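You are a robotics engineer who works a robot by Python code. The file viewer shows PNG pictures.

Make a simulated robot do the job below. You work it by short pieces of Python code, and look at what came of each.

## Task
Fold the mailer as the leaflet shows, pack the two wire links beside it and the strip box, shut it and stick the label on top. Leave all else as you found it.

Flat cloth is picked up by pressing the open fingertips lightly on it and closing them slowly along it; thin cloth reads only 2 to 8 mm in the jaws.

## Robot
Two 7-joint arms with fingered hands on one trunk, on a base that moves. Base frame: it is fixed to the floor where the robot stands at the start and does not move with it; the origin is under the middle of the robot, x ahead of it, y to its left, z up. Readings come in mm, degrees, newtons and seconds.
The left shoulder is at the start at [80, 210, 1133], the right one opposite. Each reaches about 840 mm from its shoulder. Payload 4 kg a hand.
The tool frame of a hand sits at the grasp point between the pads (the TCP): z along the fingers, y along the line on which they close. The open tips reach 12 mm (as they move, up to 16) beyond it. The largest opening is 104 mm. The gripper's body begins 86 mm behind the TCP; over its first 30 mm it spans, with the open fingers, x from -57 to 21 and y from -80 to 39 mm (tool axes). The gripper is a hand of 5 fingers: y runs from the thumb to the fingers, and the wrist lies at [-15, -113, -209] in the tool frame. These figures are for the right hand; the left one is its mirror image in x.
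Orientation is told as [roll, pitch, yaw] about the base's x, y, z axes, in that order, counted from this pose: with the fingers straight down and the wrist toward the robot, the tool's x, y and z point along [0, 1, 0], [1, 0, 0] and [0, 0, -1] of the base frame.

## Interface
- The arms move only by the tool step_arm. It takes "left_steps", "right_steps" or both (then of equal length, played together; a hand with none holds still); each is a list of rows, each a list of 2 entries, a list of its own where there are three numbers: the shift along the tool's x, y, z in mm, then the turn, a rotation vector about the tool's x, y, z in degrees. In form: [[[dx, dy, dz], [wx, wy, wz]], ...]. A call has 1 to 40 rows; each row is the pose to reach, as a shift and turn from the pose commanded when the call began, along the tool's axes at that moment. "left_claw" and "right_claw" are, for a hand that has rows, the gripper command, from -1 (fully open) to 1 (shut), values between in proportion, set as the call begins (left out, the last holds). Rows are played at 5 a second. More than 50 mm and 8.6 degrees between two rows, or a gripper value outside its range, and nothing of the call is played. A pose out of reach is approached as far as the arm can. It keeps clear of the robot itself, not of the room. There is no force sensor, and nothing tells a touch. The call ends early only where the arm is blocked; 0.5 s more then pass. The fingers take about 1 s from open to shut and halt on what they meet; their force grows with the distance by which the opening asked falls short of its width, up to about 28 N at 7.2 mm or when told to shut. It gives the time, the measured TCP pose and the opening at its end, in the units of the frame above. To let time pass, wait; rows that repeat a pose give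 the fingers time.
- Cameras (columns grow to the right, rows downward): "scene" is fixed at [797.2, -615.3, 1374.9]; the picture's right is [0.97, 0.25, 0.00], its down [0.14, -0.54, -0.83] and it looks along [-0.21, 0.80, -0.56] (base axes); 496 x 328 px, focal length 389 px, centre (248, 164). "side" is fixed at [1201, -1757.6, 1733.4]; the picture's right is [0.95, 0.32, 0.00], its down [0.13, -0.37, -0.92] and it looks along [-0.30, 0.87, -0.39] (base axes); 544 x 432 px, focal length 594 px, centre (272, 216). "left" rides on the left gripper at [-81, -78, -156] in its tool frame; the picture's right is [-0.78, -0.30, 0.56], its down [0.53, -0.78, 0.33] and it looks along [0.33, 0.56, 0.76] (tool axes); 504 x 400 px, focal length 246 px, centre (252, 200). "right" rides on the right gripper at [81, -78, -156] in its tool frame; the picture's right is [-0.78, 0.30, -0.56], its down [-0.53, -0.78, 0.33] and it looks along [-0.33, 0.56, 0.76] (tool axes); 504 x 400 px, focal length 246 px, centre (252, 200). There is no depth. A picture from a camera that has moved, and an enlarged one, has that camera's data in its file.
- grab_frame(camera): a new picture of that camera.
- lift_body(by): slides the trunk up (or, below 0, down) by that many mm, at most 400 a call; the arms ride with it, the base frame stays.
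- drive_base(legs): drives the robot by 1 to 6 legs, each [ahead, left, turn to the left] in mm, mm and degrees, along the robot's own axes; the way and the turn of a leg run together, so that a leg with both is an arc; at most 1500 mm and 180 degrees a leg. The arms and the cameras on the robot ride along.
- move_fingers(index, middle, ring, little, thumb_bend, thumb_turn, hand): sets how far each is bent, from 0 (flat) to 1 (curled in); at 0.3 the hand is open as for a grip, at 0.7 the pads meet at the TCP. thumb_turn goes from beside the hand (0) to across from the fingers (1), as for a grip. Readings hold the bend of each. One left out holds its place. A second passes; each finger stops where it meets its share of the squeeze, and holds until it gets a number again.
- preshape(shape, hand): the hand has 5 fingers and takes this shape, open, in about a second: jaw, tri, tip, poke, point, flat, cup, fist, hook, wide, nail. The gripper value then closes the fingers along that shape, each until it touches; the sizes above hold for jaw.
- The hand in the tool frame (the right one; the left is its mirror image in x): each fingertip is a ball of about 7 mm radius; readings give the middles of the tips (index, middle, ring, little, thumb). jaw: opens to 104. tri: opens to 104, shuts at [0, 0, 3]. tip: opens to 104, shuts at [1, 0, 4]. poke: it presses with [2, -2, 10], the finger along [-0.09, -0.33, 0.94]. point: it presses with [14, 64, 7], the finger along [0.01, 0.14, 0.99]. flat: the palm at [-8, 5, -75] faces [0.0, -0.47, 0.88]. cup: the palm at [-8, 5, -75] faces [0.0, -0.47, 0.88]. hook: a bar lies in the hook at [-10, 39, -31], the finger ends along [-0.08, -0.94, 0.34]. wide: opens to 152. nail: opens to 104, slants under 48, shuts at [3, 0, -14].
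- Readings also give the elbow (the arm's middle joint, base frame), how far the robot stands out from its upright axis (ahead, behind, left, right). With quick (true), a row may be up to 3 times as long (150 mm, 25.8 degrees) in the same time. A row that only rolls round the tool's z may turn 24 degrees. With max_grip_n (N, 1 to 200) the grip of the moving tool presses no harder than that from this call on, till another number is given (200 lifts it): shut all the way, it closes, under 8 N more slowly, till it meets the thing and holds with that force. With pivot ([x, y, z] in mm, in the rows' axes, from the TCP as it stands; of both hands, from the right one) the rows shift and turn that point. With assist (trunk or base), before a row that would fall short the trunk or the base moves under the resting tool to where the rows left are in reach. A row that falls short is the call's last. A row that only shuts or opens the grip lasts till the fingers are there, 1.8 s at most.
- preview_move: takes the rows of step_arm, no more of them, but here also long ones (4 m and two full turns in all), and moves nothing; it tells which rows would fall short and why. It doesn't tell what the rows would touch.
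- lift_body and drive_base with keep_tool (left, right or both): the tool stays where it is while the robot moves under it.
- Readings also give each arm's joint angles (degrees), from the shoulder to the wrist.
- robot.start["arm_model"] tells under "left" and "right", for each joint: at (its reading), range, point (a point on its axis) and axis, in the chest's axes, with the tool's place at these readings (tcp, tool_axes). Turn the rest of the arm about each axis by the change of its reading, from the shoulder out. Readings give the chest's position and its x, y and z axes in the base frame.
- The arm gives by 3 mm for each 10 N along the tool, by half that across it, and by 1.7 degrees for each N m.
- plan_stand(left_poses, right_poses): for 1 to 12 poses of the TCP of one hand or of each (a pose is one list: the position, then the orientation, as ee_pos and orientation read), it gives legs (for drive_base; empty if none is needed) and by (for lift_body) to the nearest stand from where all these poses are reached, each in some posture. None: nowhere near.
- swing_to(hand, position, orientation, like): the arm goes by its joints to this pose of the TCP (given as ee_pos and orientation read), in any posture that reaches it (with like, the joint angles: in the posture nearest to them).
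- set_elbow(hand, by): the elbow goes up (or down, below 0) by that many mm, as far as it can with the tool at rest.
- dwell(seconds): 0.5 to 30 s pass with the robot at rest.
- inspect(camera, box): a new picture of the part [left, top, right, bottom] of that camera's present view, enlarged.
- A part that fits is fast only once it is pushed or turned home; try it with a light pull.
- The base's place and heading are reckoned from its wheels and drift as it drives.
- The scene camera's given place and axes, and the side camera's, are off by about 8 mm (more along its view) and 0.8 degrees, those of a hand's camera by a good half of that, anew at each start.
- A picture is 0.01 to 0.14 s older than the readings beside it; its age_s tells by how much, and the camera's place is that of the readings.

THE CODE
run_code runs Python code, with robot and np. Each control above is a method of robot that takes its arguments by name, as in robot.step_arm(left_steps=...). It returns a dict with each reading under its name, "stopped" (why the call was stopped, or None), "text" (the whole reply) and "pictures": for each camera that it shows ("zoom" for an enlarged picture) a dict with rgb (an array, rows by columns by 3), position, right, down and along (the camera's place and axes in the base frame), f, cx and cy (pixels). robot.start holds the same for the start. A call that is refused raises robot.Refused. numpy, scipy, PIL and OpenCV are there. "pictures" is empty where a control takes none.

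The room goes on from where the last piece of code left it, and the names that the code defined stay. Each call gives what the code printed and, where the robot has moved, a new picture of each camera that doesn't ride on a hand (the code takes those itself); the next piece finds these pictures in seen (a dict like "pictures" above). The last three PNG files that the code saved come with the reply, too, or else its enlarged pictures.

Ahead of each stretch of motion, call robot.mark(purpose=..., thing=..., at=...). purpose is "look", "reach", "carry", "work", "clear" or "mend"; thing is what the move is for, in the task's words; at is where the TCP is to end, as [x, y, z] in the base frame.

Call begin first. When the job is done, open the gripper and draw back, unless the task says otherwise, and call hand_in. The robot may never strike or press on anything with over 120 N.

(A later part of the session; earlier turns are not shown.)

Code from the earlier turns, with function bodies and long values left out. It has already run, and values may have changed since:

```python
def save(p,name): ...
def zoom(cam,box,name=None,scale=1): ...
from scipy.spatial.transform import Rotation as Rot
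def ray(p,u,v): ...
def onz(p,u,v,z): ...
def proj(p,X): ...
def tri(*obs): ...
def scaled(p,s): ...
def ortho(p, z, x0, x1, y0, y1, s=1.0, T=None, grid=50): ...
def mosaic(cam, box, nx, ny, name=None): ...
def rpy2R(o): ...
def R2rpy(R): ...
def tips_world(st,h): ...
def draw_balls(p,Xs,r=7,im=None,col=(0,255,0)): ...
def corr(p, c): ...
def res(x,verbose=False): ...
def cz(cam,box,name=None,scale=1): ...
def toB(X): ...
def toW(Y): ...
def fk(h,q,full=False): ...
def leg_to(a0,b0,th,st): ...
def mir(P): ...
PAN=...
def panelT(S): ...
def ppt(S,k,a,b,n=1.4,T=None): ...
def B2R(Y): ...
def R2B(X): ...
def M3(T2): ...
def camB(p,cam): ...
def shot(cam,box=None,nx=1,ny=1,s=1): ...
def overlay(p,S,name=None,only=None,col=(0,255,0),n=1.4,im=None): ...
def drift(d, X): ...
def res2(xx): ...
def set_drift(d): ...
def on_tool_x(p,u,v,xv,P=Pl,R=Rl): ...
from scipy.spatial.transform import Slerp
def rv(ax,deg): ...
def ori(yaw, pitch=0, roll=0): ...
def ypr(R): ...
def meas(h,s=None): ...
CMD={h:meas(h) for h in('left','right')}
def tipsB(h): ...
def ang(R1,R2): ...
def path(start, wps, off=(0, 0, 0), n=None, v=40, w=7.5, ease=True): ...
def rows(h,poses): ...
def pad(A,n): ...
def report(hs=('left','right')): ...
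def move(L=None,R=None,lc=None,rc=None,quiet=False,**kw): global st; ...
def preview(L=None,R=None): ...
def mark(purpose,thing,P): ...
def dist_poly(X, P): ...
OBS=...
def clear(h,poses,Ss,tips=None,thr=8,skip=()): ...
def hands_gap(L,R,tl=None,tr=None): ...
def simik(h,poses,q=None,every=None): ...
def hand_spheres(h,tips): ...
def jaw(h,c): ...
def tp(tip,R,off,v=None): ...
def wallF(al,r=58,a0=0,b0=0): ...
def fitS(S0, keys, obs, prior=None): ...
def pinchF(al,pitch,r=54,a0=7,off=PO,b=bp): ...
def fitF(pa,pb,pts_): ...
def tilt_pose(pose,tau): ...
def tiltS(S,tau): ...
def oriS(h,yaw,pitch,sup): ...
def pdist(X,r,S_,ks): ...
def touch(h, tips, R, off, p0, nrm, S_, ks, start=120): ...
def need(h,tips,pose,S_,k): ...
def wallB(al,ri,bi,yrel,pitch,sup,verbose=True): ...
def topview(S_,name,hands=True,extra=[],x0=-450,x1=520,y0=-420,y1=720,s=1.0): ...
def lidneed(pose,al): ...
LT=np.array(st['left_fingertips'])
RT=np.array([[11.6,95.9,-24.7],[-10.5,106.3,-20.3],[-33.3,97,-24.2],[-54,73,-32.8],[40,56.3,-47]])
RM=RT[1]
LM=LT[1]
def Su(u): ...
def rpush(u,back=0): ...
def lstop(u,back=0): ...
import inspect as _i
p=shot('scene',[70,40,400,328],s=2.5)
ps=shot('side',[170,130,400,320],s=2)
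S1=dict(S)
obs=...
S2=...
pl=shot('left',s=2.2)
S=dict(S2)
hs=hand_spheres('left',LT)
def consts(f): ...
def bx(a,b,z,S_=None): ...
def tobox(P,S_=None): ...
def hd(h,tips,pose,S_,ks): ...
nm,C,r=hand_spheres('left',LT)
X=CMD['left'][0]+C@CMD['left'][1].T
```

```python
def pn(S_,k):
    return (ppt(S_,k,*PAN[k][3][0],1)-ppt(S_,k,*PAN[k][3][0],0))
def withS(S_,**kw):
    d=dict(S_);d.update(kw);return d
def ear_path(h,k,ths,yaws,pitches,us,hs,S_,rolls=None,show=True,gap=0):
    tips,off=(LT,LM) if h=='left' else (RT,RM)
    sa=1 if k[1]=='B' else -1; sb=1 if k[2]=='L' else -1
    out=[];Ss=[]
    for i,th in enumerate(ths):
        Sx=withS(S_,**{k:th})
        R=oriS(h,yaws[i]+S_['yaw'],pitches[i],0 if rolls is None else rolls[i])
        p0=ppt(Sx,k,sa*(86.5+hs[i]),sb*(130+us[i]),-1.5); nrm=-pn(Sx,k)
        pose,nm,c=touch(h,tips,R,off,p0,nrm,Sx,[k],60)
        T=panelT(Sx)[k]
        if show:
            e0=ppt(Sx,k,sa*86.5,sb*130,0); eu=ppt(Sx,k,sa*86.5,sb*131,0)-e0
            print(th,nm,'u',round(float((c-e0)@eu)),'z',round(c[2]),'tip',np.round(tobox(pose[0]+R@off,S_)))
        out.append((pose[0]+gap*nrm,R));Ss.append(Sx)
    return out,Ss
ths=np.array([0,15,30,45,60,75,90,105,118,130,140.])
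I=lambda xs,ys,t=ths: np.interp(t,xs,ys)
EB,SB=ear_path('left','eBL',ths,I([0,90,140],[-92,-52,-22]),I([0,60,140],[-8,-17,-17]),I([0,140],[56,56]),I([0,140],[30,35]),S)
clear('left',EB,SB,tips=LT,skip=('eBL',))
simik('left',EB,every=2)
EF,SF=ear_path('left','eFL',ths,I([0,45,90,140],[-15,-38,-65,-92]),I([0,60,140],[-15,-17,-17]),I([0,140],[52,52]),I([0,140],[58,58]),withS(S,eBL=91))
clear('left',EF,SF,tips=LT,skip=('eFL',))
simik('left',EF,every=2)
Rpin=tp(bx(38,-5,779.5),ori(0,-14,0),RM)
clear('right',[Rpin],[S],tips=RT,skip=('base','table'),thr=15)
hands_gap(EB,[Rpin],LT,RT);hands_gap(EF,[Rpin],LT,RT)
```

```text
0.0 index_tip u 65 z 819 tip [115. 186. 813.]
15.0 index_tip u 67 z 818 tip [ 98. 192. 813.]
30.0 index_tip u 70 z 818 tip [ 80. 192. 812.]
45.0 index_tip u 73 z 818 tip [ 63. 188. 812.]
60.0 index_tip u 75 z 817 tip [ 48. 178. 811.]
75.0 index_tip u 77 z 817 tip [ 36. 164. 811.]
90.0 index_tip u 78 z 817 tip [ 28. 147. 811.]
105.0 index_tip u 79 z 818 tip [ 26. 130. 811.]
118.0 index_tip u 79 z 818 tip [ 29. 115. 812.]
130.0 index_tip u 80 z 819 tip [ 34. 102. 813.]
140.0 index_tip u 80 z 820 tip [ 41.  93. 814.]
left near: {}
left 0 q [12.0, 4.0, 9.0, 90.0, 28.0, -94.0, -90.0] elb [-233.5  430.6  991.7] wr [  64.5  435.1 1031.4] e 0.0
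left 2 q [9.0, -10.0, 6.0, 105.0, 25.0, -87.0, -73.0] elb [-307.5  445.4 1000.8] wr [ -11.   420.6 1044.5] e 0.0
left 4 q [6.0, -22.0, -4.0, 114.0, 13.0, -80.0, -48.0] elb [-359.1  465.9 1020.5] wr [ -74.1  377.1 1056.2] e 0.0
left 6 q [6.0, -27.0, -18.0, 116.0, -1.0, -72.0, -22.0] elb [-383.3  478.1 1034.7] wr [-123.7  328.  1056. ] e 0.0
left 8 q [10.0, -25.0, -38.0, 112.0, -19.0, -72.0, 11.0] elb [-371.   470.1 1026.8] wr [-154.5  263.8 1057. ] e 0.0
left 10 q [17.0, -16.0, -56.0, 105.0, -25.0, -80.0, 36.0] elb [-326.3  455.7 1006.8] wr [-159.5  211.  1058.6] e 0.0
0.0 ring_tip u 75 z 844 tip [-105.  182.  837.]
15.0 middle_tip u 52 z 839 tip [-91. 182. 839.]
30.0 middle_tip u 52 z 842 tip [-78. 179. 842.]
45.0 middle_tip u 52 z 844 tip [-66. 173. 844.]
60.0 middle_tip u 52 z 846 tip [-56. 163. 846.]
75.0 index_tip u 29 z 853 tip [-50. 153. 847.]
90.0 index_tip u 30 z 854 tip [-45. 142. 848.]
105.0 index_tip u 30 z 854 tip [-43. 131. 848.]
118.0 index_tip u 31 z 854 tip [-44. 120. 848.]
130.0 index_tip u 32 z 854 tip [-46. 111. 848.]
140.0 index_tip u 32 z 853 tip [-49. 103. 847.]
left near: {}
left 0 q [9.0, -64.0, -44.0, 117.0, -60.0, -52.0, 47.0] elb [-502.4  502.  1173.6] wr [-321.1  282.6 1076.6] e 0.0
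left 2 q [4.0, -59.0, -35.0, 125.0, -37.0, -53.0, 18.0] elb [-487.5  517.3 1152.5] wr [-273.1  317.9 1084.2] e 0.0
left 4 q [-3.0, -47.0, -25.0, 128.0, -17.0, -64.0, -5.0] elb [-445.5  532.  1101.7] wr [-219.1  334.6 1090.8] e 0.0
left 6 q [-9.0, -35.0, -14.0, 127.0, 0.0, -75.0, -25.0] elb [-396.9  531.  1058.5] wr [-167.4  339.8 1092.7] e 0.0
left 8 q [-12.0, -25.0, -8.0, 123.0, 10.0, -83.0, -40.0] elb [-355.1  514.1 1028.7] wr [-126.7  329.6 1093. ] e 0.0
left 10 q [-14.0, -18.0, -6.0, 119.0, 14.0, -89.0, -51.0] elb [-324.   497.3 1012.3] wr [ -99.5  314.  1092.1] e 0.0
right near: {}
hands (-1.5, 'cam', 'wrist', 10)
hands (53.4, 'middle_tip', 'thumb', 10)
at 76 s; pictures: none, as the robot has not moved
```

```python
def ear_path(h,k,ths,yaws,pitches,us,zs,S_,rolls=None,show=True,gap=0):
    tips,off=(LT,LM) if h=='left' else (RT,RM)
    sa=1 if k[1]=='B' else -1; sb=1 if k[2]=='L' else -1
    out=[];Ss=[]
    for i,th in enumerate(ths):
        Sx=withS(S_,**{k:th})
        R=oriS(h,yaws[i]+S_['yaw'],pitches[i],0 if rolls is None else rolls[i])
        p0=ppt(Sx,k,sa*(86.5+zs[i]),sb*(130+us[i]),-1.5); nrm=-pn(Sx,k)
        # soft choice of the leading fingertip
        T4=np.array(tips[:3]); d=-(T4@R.T)@nrm; w=np.exp((d-d.max())/2.0); w/=w.sum(); o=w@T4
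        pose,nm,c=touch(h,tips,R,o,p0,nrm,Sx,[k],60)
        if show:
            e0=ppt(Sx,k,sa*86.5,sb*130,0); eu=ppt(Sx,k,sa*86.5,sb*131,0)-e0
            print(th,nm,'u',round(float((c-e0)@eu)),'z',round(c[2]),'tip',np.round(tobox(pose[0]+R@off,S_)))
        out.append((pose[0]+gap*nrm,R));Ss.append(Sx)
    return out,Ss
EB,SB=ear_path('left','eBL',ths,I([0,90,140],[-90,-55,-30]),I([0,60,140],[-8,-17,-17]),I([0,140],[60,60]),I([0,140],[32,36]),S)
clear('left',EB,SB,tips=LT,skip=('eBL',))
simik('left',EB,every=5)
EF,SF=ear_path('left','eFL',ths,I([0,45,90,140],[-28,-42,-65,-90]),I([0,60,140],[-15,-17,-17]),I([0,140],[56,56]),I([0,140],[58,56]),withS(S,eBL=91))
clear('left',EF,SF,tips=LT,skip=('eFL',))
simik('left',EF,every=5)
Rpin=tp(bx(40,-12,779.5),ori(12,-14,0),RM)
clear('right',[Rpin],[S],tips=RT,skip=('base','table'),thr=15)
simik('right',[Rpin])
hands_gap(EB,[Rpin],LT,RT);hands_gap(EF,[Rpin],LT,RT)
```

```text
0.0 index_tip u 60 z 814 tip [116. 182. 809.]
15.0 index_tip u 60 z 813 tip [101. 185. 808.]
30.0 index_tip u 60 z 813 tip [ 86. 184. 807.]
45.0 index_tip u 60 z 812 tip [ 72. 179. 806.]
60.0 index_tip u 60 z 812 tip [ 61. 170. 806.]
75.0 index_tip u 60 z 812 tip [ 52. 159. 806.]
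90.0 index_tip u 60 z 812 tip [ 47. 146. 806.]
105.0 index_tip u 62 z 813 tip [ 44. 133. 807.]
118.0 index_tip u 66 z 815 tip [ 42. 119. 808.]
130.0 middle_tip u 49 z 811 tip [ 41. 105. 811.]
140.0 middle_tip u 55 z 813 tip [ 43.  94. 813.]
left near: {}
left 0 q [11.0, 3.0, 9.0, 90.0, 29.0, -92.0, -88.0] elb [-240.1  431.6  991.7] wr [  58.5  431.6 1026.8] e 0.0
left 5 q [4.0, -21.0, -8.0, 113.0, 9.0, -76.0, -38.0] elb [-354.6  471.5 1019.1] wr [ -80.2  352.8 1050.7] e 0.0
left 10 q [6.0, -15.0, -42.0, 108.0, -19.0, -78.0, 26.0] elb [-322.4  470.2 1007. ] wr [-148.1  230.6 1058. ] e 0.0
0.0 ring_tip u 57 z 837 tip [-109.  165.  831.]
15.0 ring_tip u 64 z 842 tip [-95. 172. 835.]
30.0 middle_tip u 52 z 840 tip [-78. 179. 840.]
45.0 middle_tip u 57 z 843 tip [-62. 176. 843.]
60.0 middle_tip u 62 z 844 tip [-47. 168. 844.]
75.0 index_tip u 47 z 849 tip [-31. 157. 843.]
90.0 index_tip u 53 z 848 tip [-21. 142. 842.]
105.0 index_tip u 55 z 847 tip [-18. 124. 841.]
118.0 index_tip u 56 z 846 tip [-20. 109. 840.]
130.0 index_tip u 56 z 845 tip [-25.  96. 839.]
140.0 index_tip u 56 z 844 tip [-31.  86. 838.]
left near: {'eBL': (0.2, 'ring_tip', 7)}
left 0 q [7.0, -64.0, -40.0, 119.0, -50.0, -47.0, 29.0] elb [-500.5  508.8 1173.5] wr [-311.1  299.4 1070.4] e 0.0
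left 5 q [-6.0, -38.0, -14.0, 127.0, -2.0, -71.0, -20.0] elb [-410.2  527.1 1066.6] wr [-171.7  345.3 1087.8] e 0.0
left 10 q [-13.0, -14.0, -8.0, 115.0, 13.0, -88.0, -48.0] elb [-308.6  485.3 1005.4] wr [ -87.4  297.  1082.8] e 0.0
right near: {}
right 0 q [18.0, -17.0, -21.0, 103.0, 6.0, -67.0, -32.0] elb [-466.5   99.1 1010.9] wr [-180.4    6.8 1016. ] e 0.0
hands (6.6, 'cam', 'cam', 10)
hands (48.7, 'middle_tip', 'thumb', 10)
at 76 s; pictures: none, as the robot has not moved
```

```python
EB,SB=ear_path('left','eBL',ths,I([0,90,140],[-88,-56,-34]),I([0,60,140],[-8,-17,-17]),I([0,140],[60,60]),I([0,140],[32,36]),S,show=False)
EF,SF=ear_path('left','eFL',ths,I([0,45,90,140],[-28,-42,-65,-90]),I([0,60,140],[-15,-17,-17]),I([0,50,90,140],[58,54,48,52]),I([0,140],[58,56]),withS(S,eBL=91),show=False)
Rpin=tp(bx(40,-24,779.5),ori(12,-14,0),RM)
R1=path(CMD['right'],[tp(bx(48,-34,801),ori(10,-14,0),RM),Rpin],off=RM,n=5)
pre=(EB[0][0]+np.array([5,0,0]),EB[0][1])
L1=path(CMD['left'],[(0.5*(CMD['left'][0]+pre[0])+np.array([6,0,0]),ori(-85,-5,-9)),pre],off=LM,n=5)
L2=[EB[0]]+EB[1:]+[EB[-1]]
L3=path(EB[-1],[tp(bx(33,128,822),ori(-36,-17,0),LM),tp(bx(5,160,862),ori(-35,-16,0),LM),tp(bx(-65,172,888),ori(-32,-15,0),LM),tp(bx(-122,168,880),ori(-28,-15,0),LM)],off=LM,v=36)
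print(len(L1),len(L2),len(L3))
clear('left',L1,S,tips=LT);clear('left',L2,[SB[0]]+SB[1:]+[SB[-1]],tips=LT,skip=('eBL',))
clear('left',L3,withS(S,eBL=91),tips=LT,skip=('eBL',),thr=12)
clear('right',R1,S,tips=RT,skip=('table',))
hands_gap(L1+L2+L3,R1,LT,RT)
print([round(pdist(P+C@R.T,r,withS(S,eBL=91),['eBL']),1) for P,R in L3])
preview(L1+L2+L3,R1)
```

```text
5 12 7
left near: {'eBL': (-7.5, 'thumb_tip', 2)}
left near: {}
left near: {}
right near: {'base': (-6.5, 'middle_tip', 4)}
hands (22.0, 'cam', 'cam', 16)
[np.float64(-8.0), np.float64(-5.5), np.float64(25.2), np.float64(48.3), np.float64(75.4), np.float64(99.8), np.float64(125.4)]
every row is in reach
left fingertips at the last pose, as now bent (base frame): [[333.0, -79.0, 886.0], [330.0, -55.0, 880.0], [314.0, -38.0, 886.0], [288.0, -26.0, 903.0], [316.0, -118.0, 919.0]]
right fingertips at the last pose, as now bent (base frame): [[554.0, -32.0, 786.0], [579.0, -33.0, 778.0], [596.0, -49.0, 785.0], [607.0, -77.0, 799.0], [515.0, -51.0, 817.0]]
at 76 s; pictures: scene, side
```

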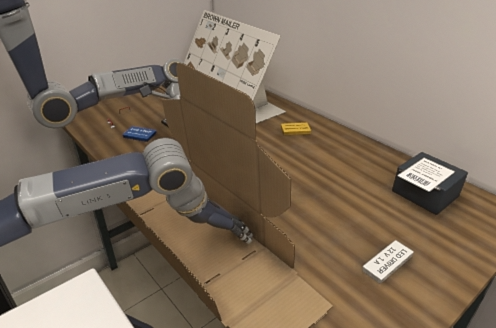

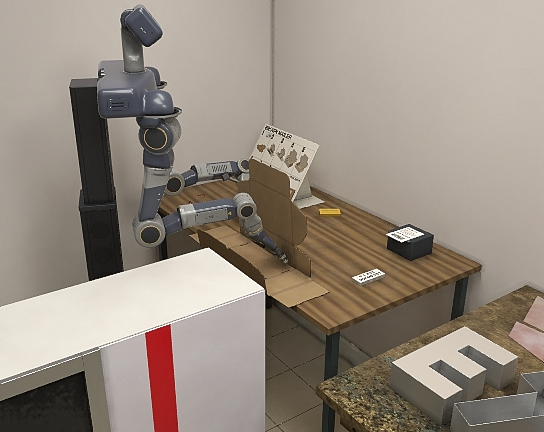

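```python
print(np.round(tobox(CMD['left'][0]+CMD['left'][1]@LM)),np.round(tobox(pre[0]+pre[1]@LM)))
L1=path(CMD['left'],[tp(bx(143,182,808),ori(-85,-5,-9),LM),tp(bx(135,190,809),ori(-87,-7,-3),LM),pre],off=LM,n=5)
clear('left',L1,S,tips=LT)
print([round(pdist(P+C@R.T,r,S,['eBL']),1) for P,R in L1])
ok=min(pdist(P+C@R.T,r,S,['eBL']) for P,R in L1)>0
if ok:
    mark('work','mailer: back-left ear',L2[-1][0])
    move(L1+L2+L3,R1)
    p=shot('scene',[70,40,400,328],s=2.5)
    pl=shot('left',s=2.2);pr=shot('right',s=2.2)
    S1=withS(S,eBL=91)
    overlay(p,S1,'a.png');overlay(pl,S1,'b.png');overlay(pr,S1,'c.png')
```

```text
[138. 113. 811.] [121. 183. 809.]
left near: {'eBL': (2.9, 'thumb_tip', 1)}
[np.float64(3.0), np.float64(2.9), np.float64(8.8), np.float64(12.6), np.float64(5.0)]
left P [-281.   264.6  888. ] ypr [-27.9 -14.9  -0.1] err [-0.  -0.2 -0.1] 0.2 gap 0.1 q [-12.0, -55.0, -49.0, 127.0, -54.0, -69.0, 44.0] elbow [-438.8  579.7 1128.9]
right P [-122.8   20.2  788.9] ypr [ 11.8 -12.   -0.5] err [ 2.3 -1.6  3.4] 2.1 gap 96.0 q [18.0, -17.0, -18.0, 104.0, 8.0, -66.0, -35.0] elbow [-467.8   97.5 1007.9]
t 82.4 stopped None chest z 1291.5
at 82 s; pictures: scene, side, a.png, b.png, c.png
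```

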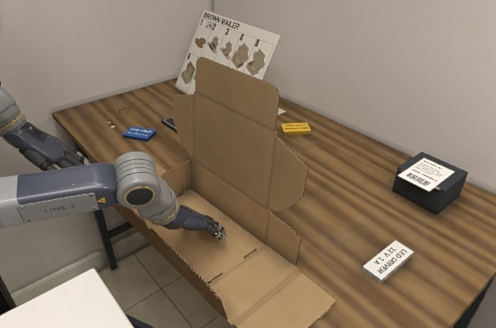

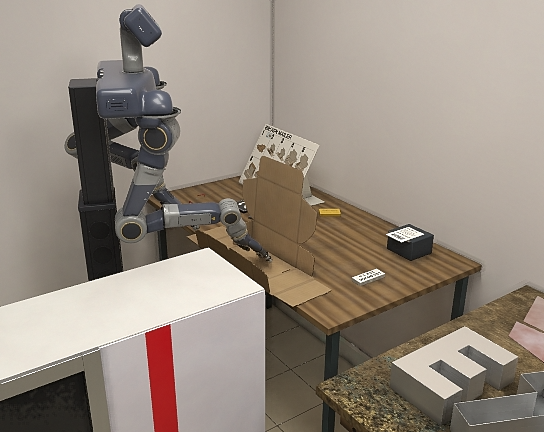

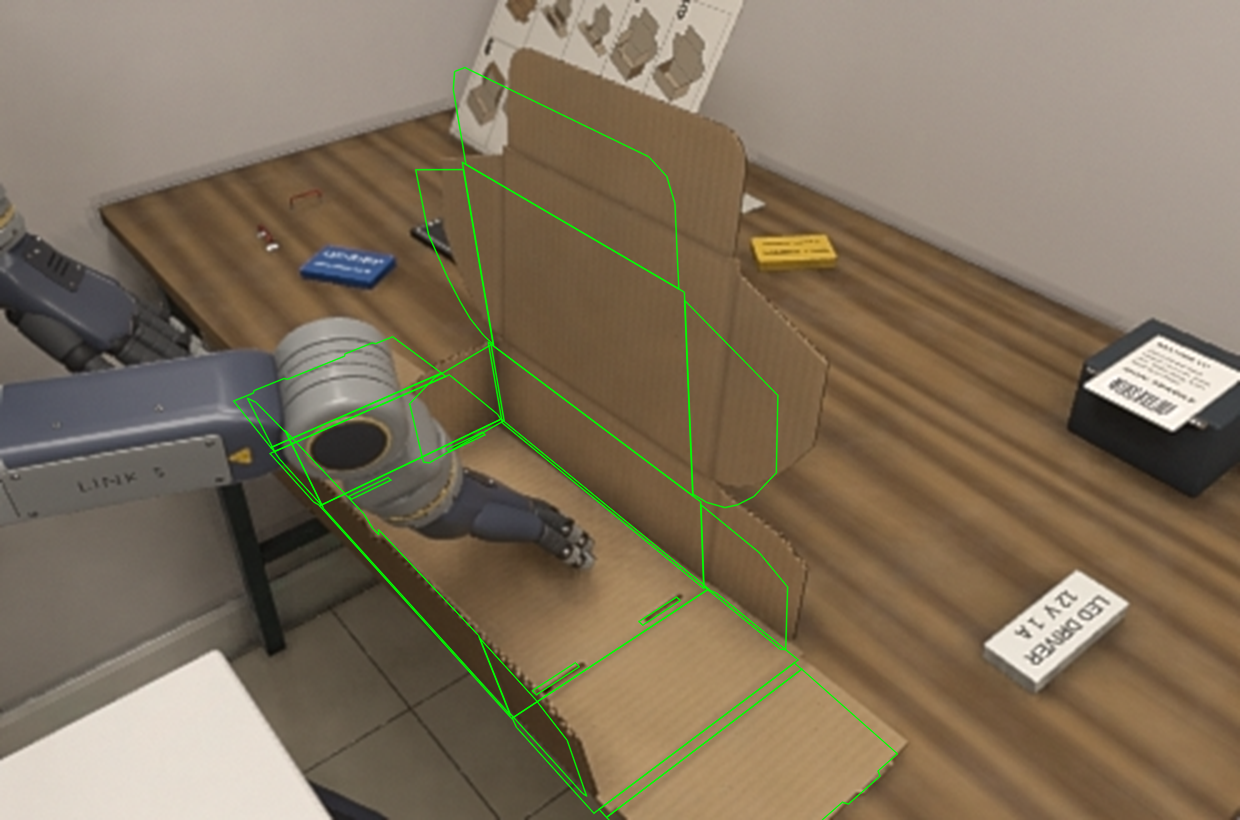

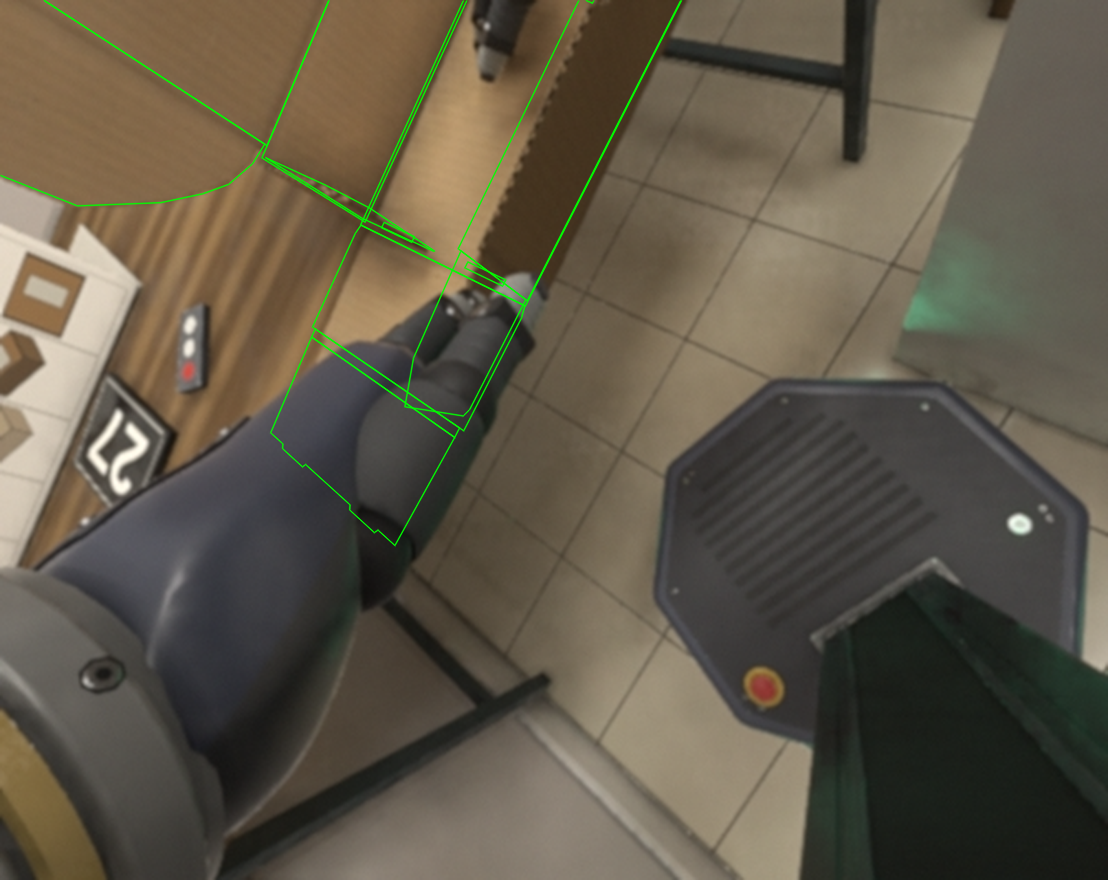

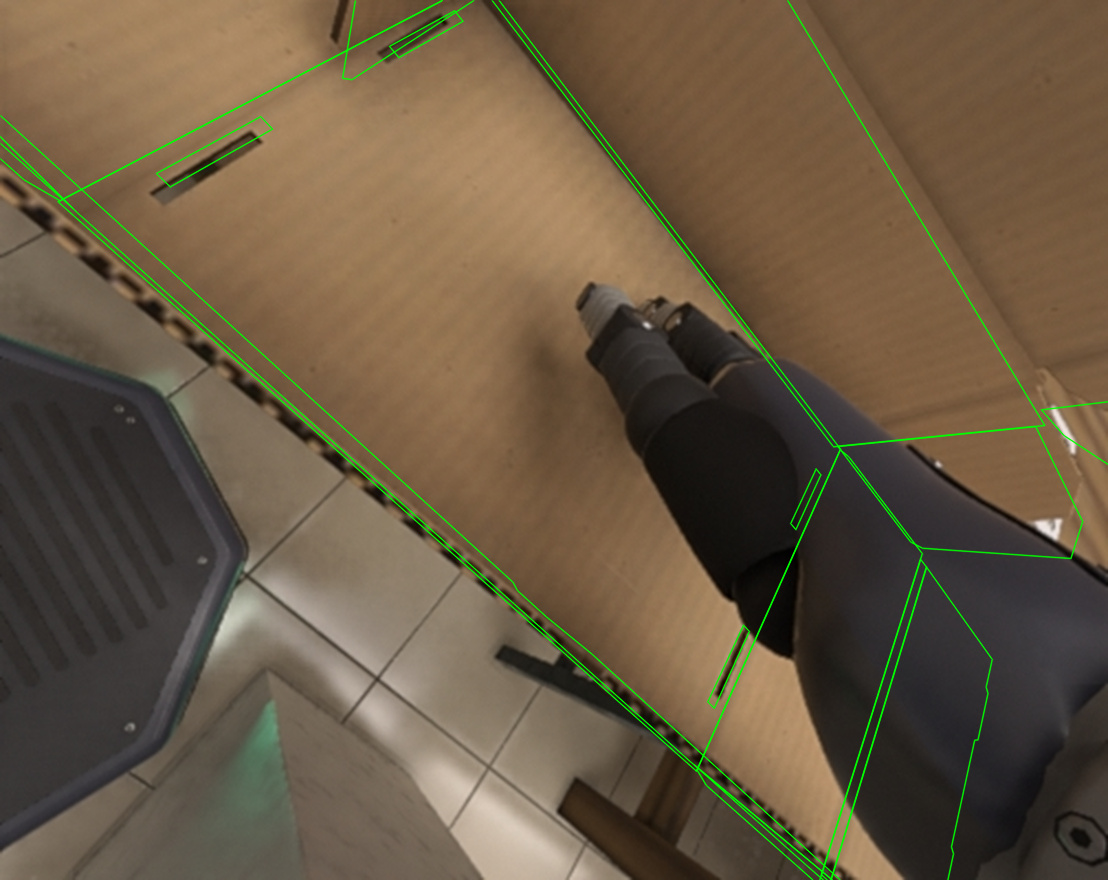

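```python
obs=[(p,'lid',342,-122,738,259),(p,'wR',308,-200,828,362),(p,'wR',248,-200,818,440),(p,'lid',342,122,504,147),(p,'eBR',156,-212,807,568),(p,'iR',80.6,-312.3,907,744),
(pr,'base',-63.5,126.4,158,198),(pr,'base',-28,126.4,257,137),(pr,'base',28,126.4,384,58),(pr,'base',63.5,126.4,447,20),(pr,'eBL',91,212,335,40,0)]
S2=fitS(S1,['a','b','yaw','B','lid','eBL'],obs)
overlay(p,S2,'a.png');overlay(pl,S2,'b.png');overlay(pr,S2,'c.png')
```

```text
{'a': -57.8, 'b': 56.7, 'yaw': 2.9, 'F': 80, 'B': 81.8, 'lid': 2.8, 'wL': 0, 'eBL': 89.7} res [5.5, 1.2, 6.4, 0.8, 1.0, 3.7, 2.4, 1.4, 0.9, 2.7, 0.3]
at 82 s; pictures: a.png, b.png, c.png
```

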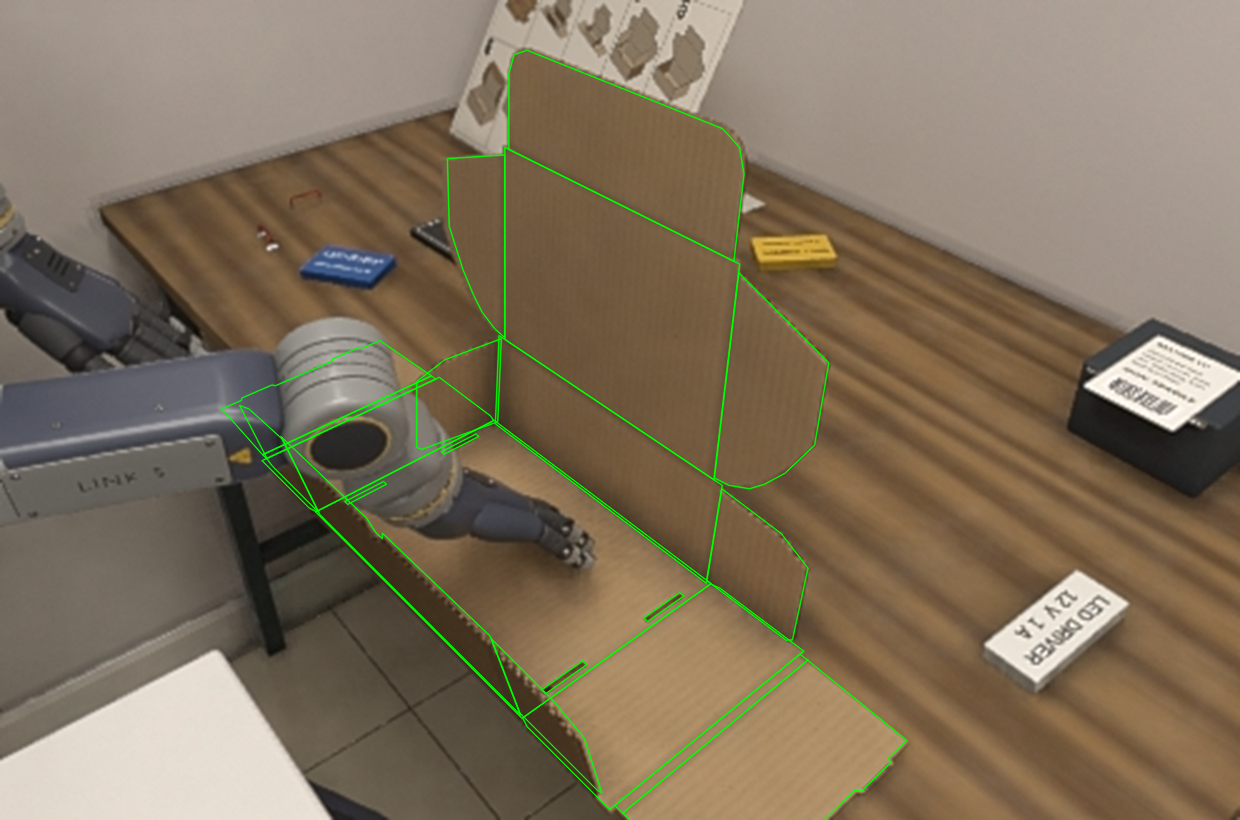

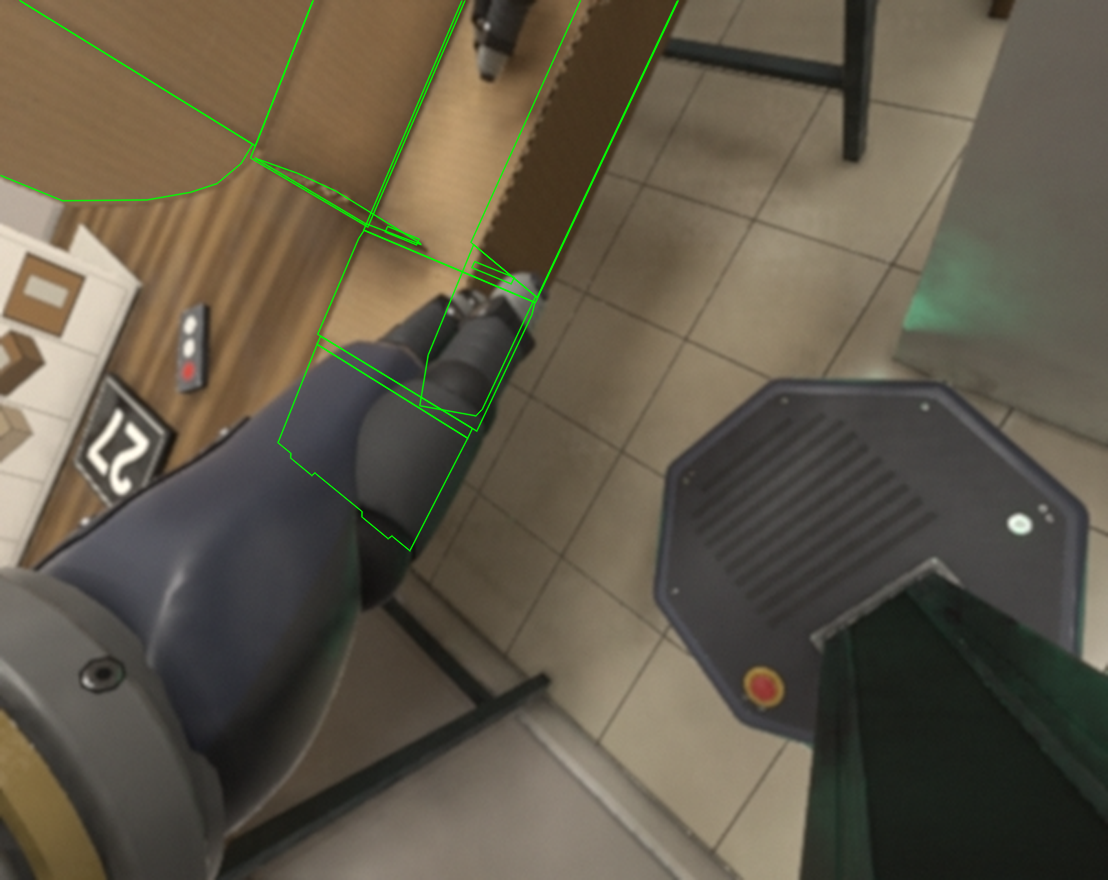

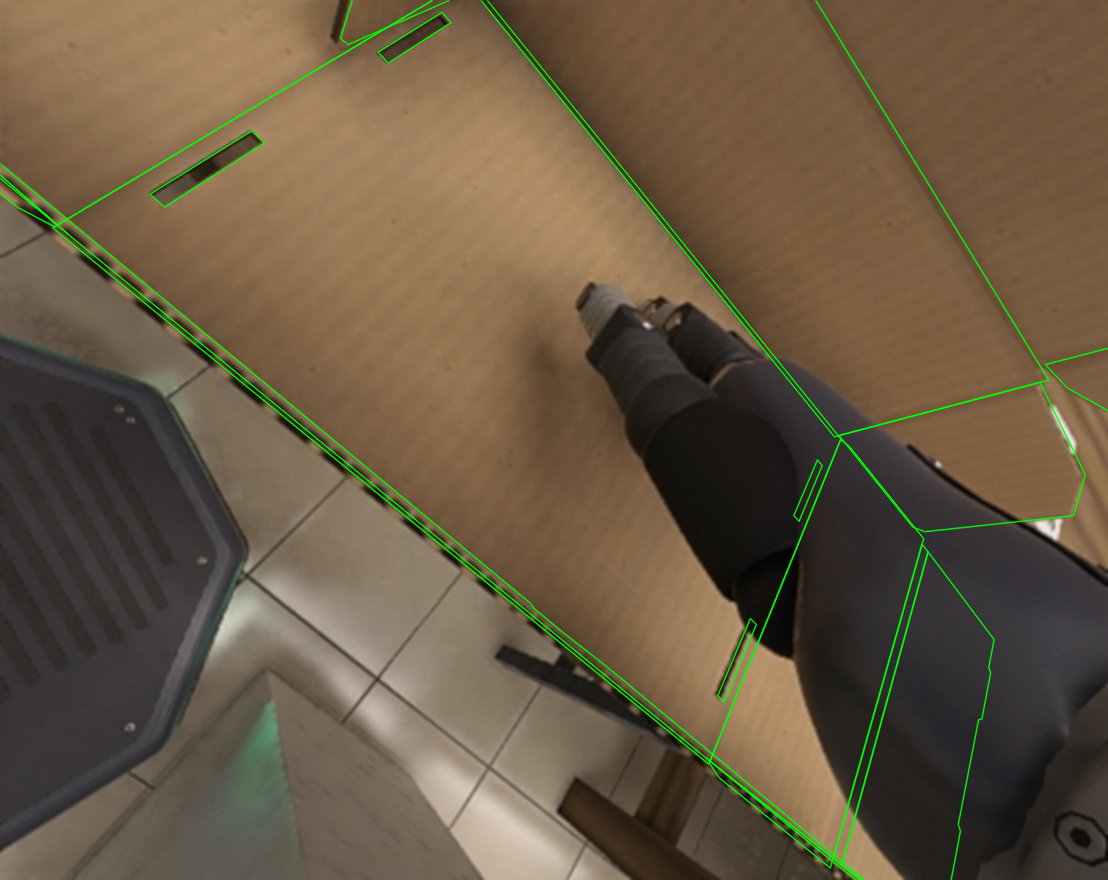

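```python
S=dict(S2);S['F']=77.5
pa=shot('scene',[205,22,275,72],s=2)
pb=shot('side',[268,130,320,170],s=2)
from PIL import Image
Image.fromarray(pa['rgb']).save('a.png');Image.fromarray(pb['rgb']).save('b.png')
print(pa['rgb'].shape)
```

```text
(656, 992, 3)
at 82 s; pictures: a.png, b.png
```

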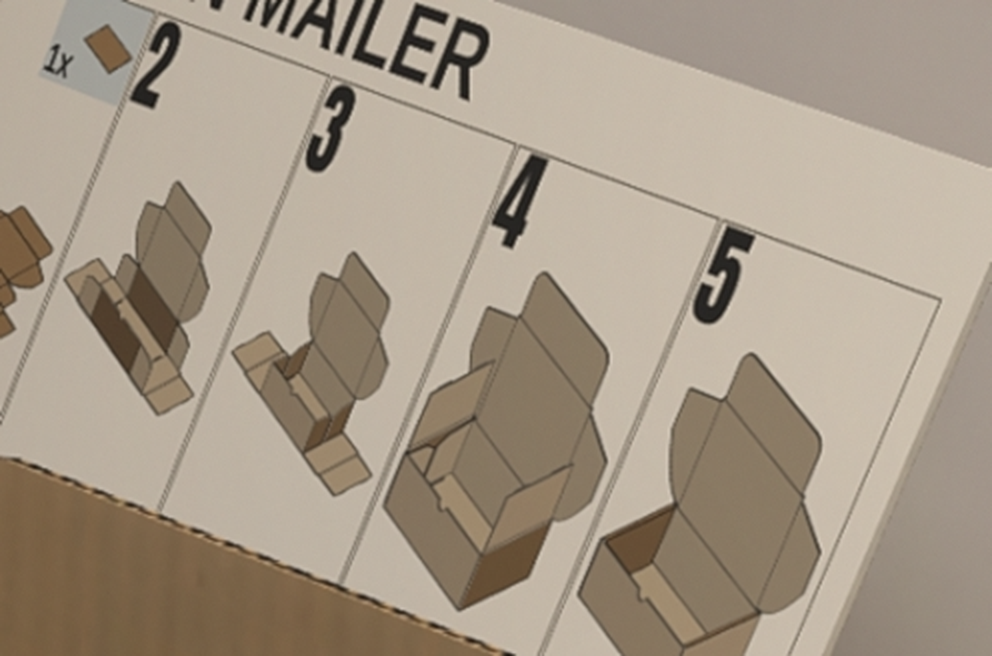

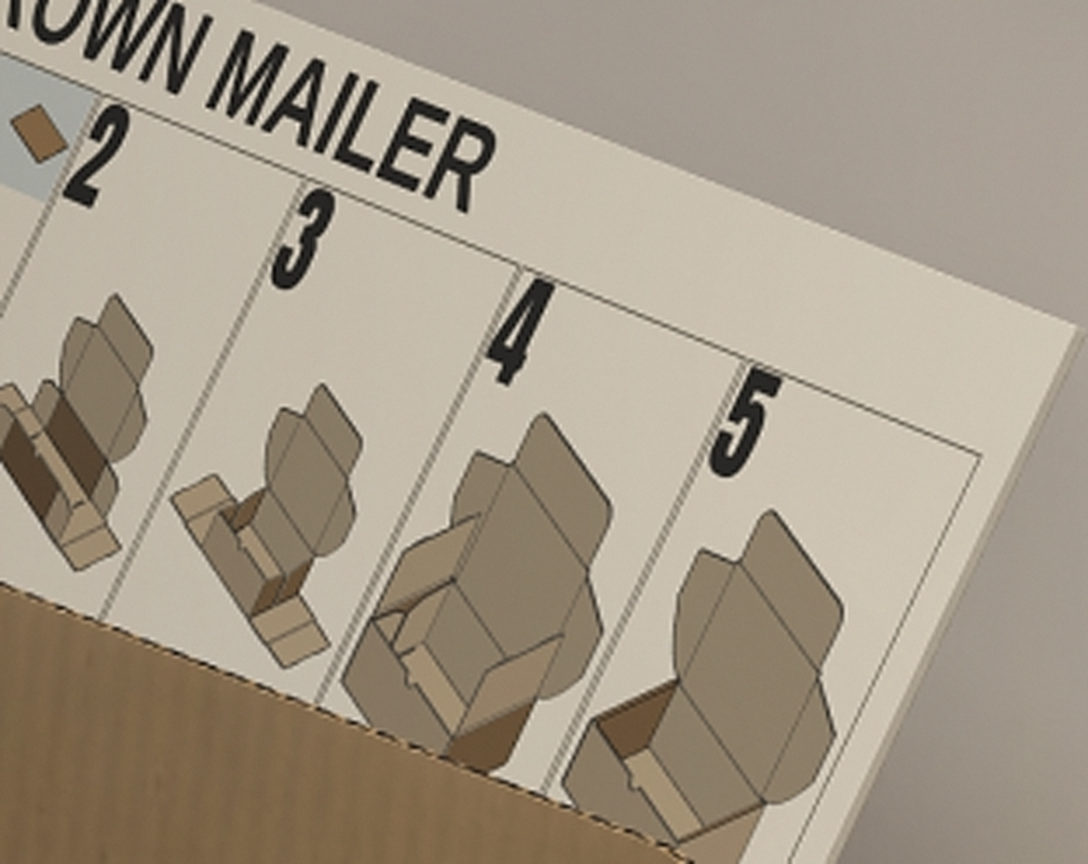

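```python
def ear_path(h,k,ths,yaws,pitches,us,zs,S_,wall=None,rolls=None,show=True,gap=0):
    tips,off=(LT,LM) if h=='left' else (RT,RM)
    sa=1 if k[1]=='B' else -1; sb=1 if k[2]=='L' else -1
    out=[];Ss=[]
    for i,th in enumerate(ths):
        Sx=withS(S_,**{k:th})
        if wall is not None: Sx[k[1]]=wall[i]
        R=oriS(h,yaws[i]+S_['yaw'],pitches[i],0 if rolls is None else rolls[i])
        p0=ppt(Sx,k,sa*(86.5+zs[i]),sb*(130+us[i]),-1.5); nrm=-pn(Sx,k)
        T4=np.array(tips[:3]); d=-(T4@R.T)@nrm; w=np.exp((d-d.max())/2.0); w/=w.sum(); o=w@T4
        pose,nm,c=touch(h,tips,R,o,p0,nrm,Sx,[k],60)
        if show:
            e0=ppt(Sx,k,sa*86.5,sb*130,0); eu=ppt(Sx,k,sa*86.5,sb*131,0)-e0
            print(th,nm,'u',round(float((c-e0)@eu)),'z',round(c[2]),'tip',np.round(tobox(pose[0]+R@off,S_)))
        out.append((pose[0]+gap*nrm,R));Ss.append(Sx)
    return out,Ss
ths=np.array([0,15,30,45,60,75,90,105,118,130,141.])
EF,SF=ear_path('left','eFL',ths,I([0,45,90,141],[-28,-42,-65,-90]),I([0,60,141],[-12,-17,-17]),I([0,50,90,141],[58,54,48,54]),I([0,141],[50,44]),S,wall=I([0,30,141],[79,86,85]))
clear('left',EF,SF,tips=LT,skip=('eFL',))
hands_gap(EF,[CMD['right']],LT,RT)
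simik('left',EF,every=5)
# afterwards: left pins, right goes for right ears
for yaw in (-60,-45,-30):
    Lpin=tp(bx(25,15,779.5),ori(yaw,-17,0),LM)
    print(yaw);clear('left',[Lpin],withS(S,eFL=90,F=82),tips=LT,skip=('base','table'),thr=25); simik('left',[Lpin])
```

```text
0.0 ring_tip u 60 z 829 tip [-109.  167.  823.]
15.0 ring_tip u 66 z 834 tip [-90. 174. 827.]
30.0 middle_tip u 52 z 830 tip [-71. 180. 830.]
45.0 middle_tip u 55 z 831 tip [-57. 175. 831.]
60.0 middle_tip u 58 z 830 tip [-44. 166. 830.]
75.0 index_tip u 40 z 834 tip [-31. 155. 828.]
90.0 index_tip u 45 z 832 tip [-22. 142. 826.]
105.0 index_tip u 49 z 831 tip [-17. 126. 825.]
118.0 index_tip u 51 z 830 tip [-17. 111. 824.]
130.0 index_tip u 53 z 830 tip [-21.  98. 823.]
141.0 thumb_tip u 13 z 862 tip [-26.  87. 823.]
left near: {'eBL': (-8.0, 'little', 9), 'F': (6.4, 'thumb_tip', 10)}
hands (56.4, 'middle_tip', 'thumb_tip', 10)
left 0 q [-11.0, -51.0, -43.0, 114.0, -54.0, -59.0, 54.0] elb [-438.6  569.6 1114.2] wr [-331.3  295.4 1053.8] e 0.0
left 5 q [-29.0, -36.0, -6.0, 124.0, -3.0, -69.0, -0.0] elb [-359.4  580.6 1059.2] wr [-182.6  337.9 1073.2] e 0.0
left 10 q [-38.0, -15.0, 11.0, 113.0, 16.0, -82.0, -39.0] elb [-291.8  514.3 1007.1] wr [ -93.4  296.7 1067.7] e 0.0
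-60
left near: {'eBL': (20.7, 'palm', 0)}
left 0 q [3.0, -5.0, -40.0, 96.0, -2.0, -72.0, -3.0] elb [-271.8  458.2  994. ] wr [-107.4  208.4 1024.6] e 0.001
-45
left near: {'F': (24.5, 'thumb', 0)}
left 0 q [14.0, -4.0, -59.0, 94.0, -11.0, -73.0, 21.0] elb [-268.1  454.7  993.4] wr [-139.8  184.6 1024.6] e 0.0
-30
left near: {'F': (15.2, 'thumb', 0)}
left 0 q [50.0, -11.0, -95.0, 90.0, -23.0, -75.0, 36.0] elb [-295.7  422.7  997.1] wr [-165.1  153.3 1024.6] e 0.0
at 82 s; pictures: none, as the robot has not moved
```

```python
EF,SF=ear_path('left','eFL',ths,I([0,45,90,141],[-28,-42,-60,-82]),I([0,60,141],[-12,-17,-17]),I([0,50,90,141],[58,54,48,52]),I([0,141],[56,55]),S,wall=I([0,30,141],[79,86,84]))
clear('left',EF,SF,tips=LT,skip=('eFL',))
print([round(pdist(P+C@R.T,r,s_,['eBL']),1) for (P,R),s_ in zip(EF,SF)])
for P,R in EF[-3:]:
    X=P+C@R.T
    D=dist_poly((X-panelT(SF[-1])['eBL'][1])@panelT(SF[-1])['eBL'][0],PAN['eBL'][3]) if False else None
print(type(panelT(S)['eBL']),panelT(S)['eBL'])
```

```text
0.0 ring_tip u 60 z 835 tip [-110.  167.  829.]
15.0 ring_tip u 66 z 840 tip [-91. 174. 834.]
30.0 middle_tip u 52 z 838 tip [-71. 180. 838.]
45.0 middle_tip u 55 z 839 tip [-58. 175. 839.]
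60.0 middle_tip u 60 z 838 tip [-43. 167. 838.]
75.0 index_tip u 44 z 842 tip [-28. 158. 836.]
90.0 index_tip u 47 z 841 tip [-21. 144. 835.]
105.0 index_tip u 49 z 841 tip [-18. 128. 835.]
118.0 index_tip u 50 z 841 tip [-20. 115. 835.]
130.0 index_tip u 51 z 841 tip [-24. 102. 834.]
141.0 index_tip u 52 z 840 tip [-29.  92. 834.]
left near: {'F': (1.9, 'thumb_tip', 10), 'eBL': (-3.7, 'little_tip', 9)}
[np.float64(117.0), np.float64(102.7), np.float64(88.2), np.float64(74.2), np.float64(58.0), np.float64(40.1), np.float64(26.9), np.float64(10.2), np.float64(5.9), np.float64(-3.7), np.float64(1.1)]
<class 'tuple'> (array([[ 0.1, -1. ,  0. ],
       [ 0. , -0. , -1. ],
       [ 1. ,  0.1,  0. ]]), array([138.2, 196.1, 677.3]))
at 82 s; pictures: none, as the robot has not moved
```

```python
EF,SF=ear_path('left','eFL',ths,I([0,45,90,141],[-28,-42,-58,-80]),I([0,60,141],[-12,-17,-17]),I([0,50,90,120,141],[58,54,44,44,48]),I([0,141],[57,59]),S,wall=I([0,30,141],[79,86,83]),show=False)
clear('left',EF,SF,tips=LT,skip=('eFL',))
L1=path(CMD['left'],[(EF[0][0]+np.array([-5,0,10]),EF[0][1])],off=LM,n=2,ease=False)
L2=EF+[EF[-1]]
Sx=withS(S,eFL=91,F=80)
L3=[EF[-3],EF[-5]]+path(EF[-5],[tp(bx(-24,152,866),ori(-52,-17,0),LM),tp(bx(-16,140,890),ori(-50,-17,0),LM)],off=LM,n=3)
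clear('left',L1,S,tips=LT)
print([round(pdist(P+C@R.T,r,Sx,['eFL','eBL']),1) for P,R in L3])
hands_gap(L1+L2+L3,[CMD['right']],LT,RT)
mark('work','mailer: front-left ear',L2[-1][0])
move(L1+L2+L3,None)
p=shot('scene',[70,40,400,328],s=2.5)
pl=shot('left',s=2.2);pr=shot('right',s=2.2)
S1=withS(S,eFL=90)
overlay(p,S1,'a.png');overlay(pl,S1,'b.png');overlay(pr,S1,'c.png')
```

```text
left near: {'F': (2.9, 'thumb_tip', 10), 'eBL': (2.6, 'little_tip', 10)}
left near: {'eFL': (1.2, 'ring_tip', 1)}
[np.float64(-8.3), np.float64(0.8), np.float64(6.6), np.float64(8.0), np.float64(18.8)]
hands (68.6, 'middle_tip', 'thumb_tip', 13)
Traceback (most recent call last):
  File "code87", line 11, in <module>
    move(L1+L2+L3,None)
    ~~~~^^^^^^^^^^^^^^^
  File "code25", line 49, in move
    st=robot.step_arm(**a)
Refused: row 15 steps farther than a row can; nothing moved
at 82 s; pictures: scene, side
```

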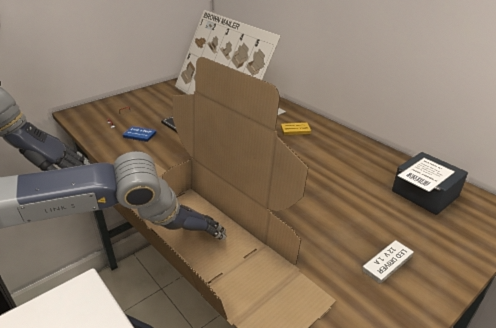

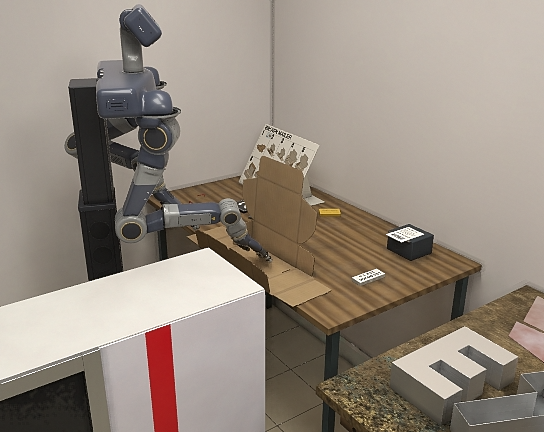

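```python
def dens(start,poses,v=48,w=8.3):
    out=[];prev=start
    for P,R in poses:
        d=np.linalg.norm(P-prev[0]); a_=np.degrees(Rot.from_matrix(prev[1].T@R).magnitude())
        n=int(max(1,np.ceil(d/v),np.ceil(a_/w)))
        sl=Slerp([0,1],Rot.from_matrix([prev[1],R]))
        for i in range(1,n+1): out.append((prev[0]+(P-prev[0])*i/n,sl(i/n).as_matrix()))
        prev=(P,R)
    return out
def lim(start,poses):
    prev=start;m=[0,0]
    for P,R in poses:
        m=[max(m[0],np.linalg.norm(P-prev[0])),max(m[1],np.degrees(Rot.from_matrix(prev[1].T@R).magnitude()))];prev=(P,R)
    return np.round(m,1)
L3=path(EF[-1],[tp(bx(-25,118,839),ori(-69,-17,0),LM),tp(bx(-25,145,846),ori(-60,-17,0),LM),tp(bx(-23,150,868),ori(-55,-17,0),LM),tp(bx(-16,140,890),ori(-52,-17,0),LM)],off=LM,n=6)
print([round(pdist(P+C@R.T,r,Sx,['eFL','eBL']),1) for P,R in L3], lim(CMD['left'],L1+L2+L3))
LL=dens(CMD['left'],L1+L2+L3);print(len(LL))
mark('work','mailer: front-left ear',L2[-1][0])
move(LL,None)
p=shot('scene',[70,40,400,328],s=2.5)
pl=shot('left',s=2.2);pr=shot('right',s=2.2)
S1=withS(S,eFL=90)
overlay(p,S1,'a.png');overlay(pl,S1,'b.png');overlay(pr,S1,'c.png')
```

```text
[np.float64(-7.4), np.float64(-8.0), np.float64(-4.0), np.float64(3.9), np.float64(6.6), np.float64(18.8)] [28.5  6.5]
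20
left P [-154.8  272.1  902.4] ypr [-52.1 -17.    0. ] err [ 0.5 -0.8  0.6] 0.1 gap 96.1 q [-30.0, -27.0, -8.0, 133.0, -5.0, -86.0, 4.0] elbow [-331.2  551.6 1033.4]
t 87.7 stopped None chest z 1289.8
at 88 s; pictures: scene, side, a.png, b.png, c.png
```

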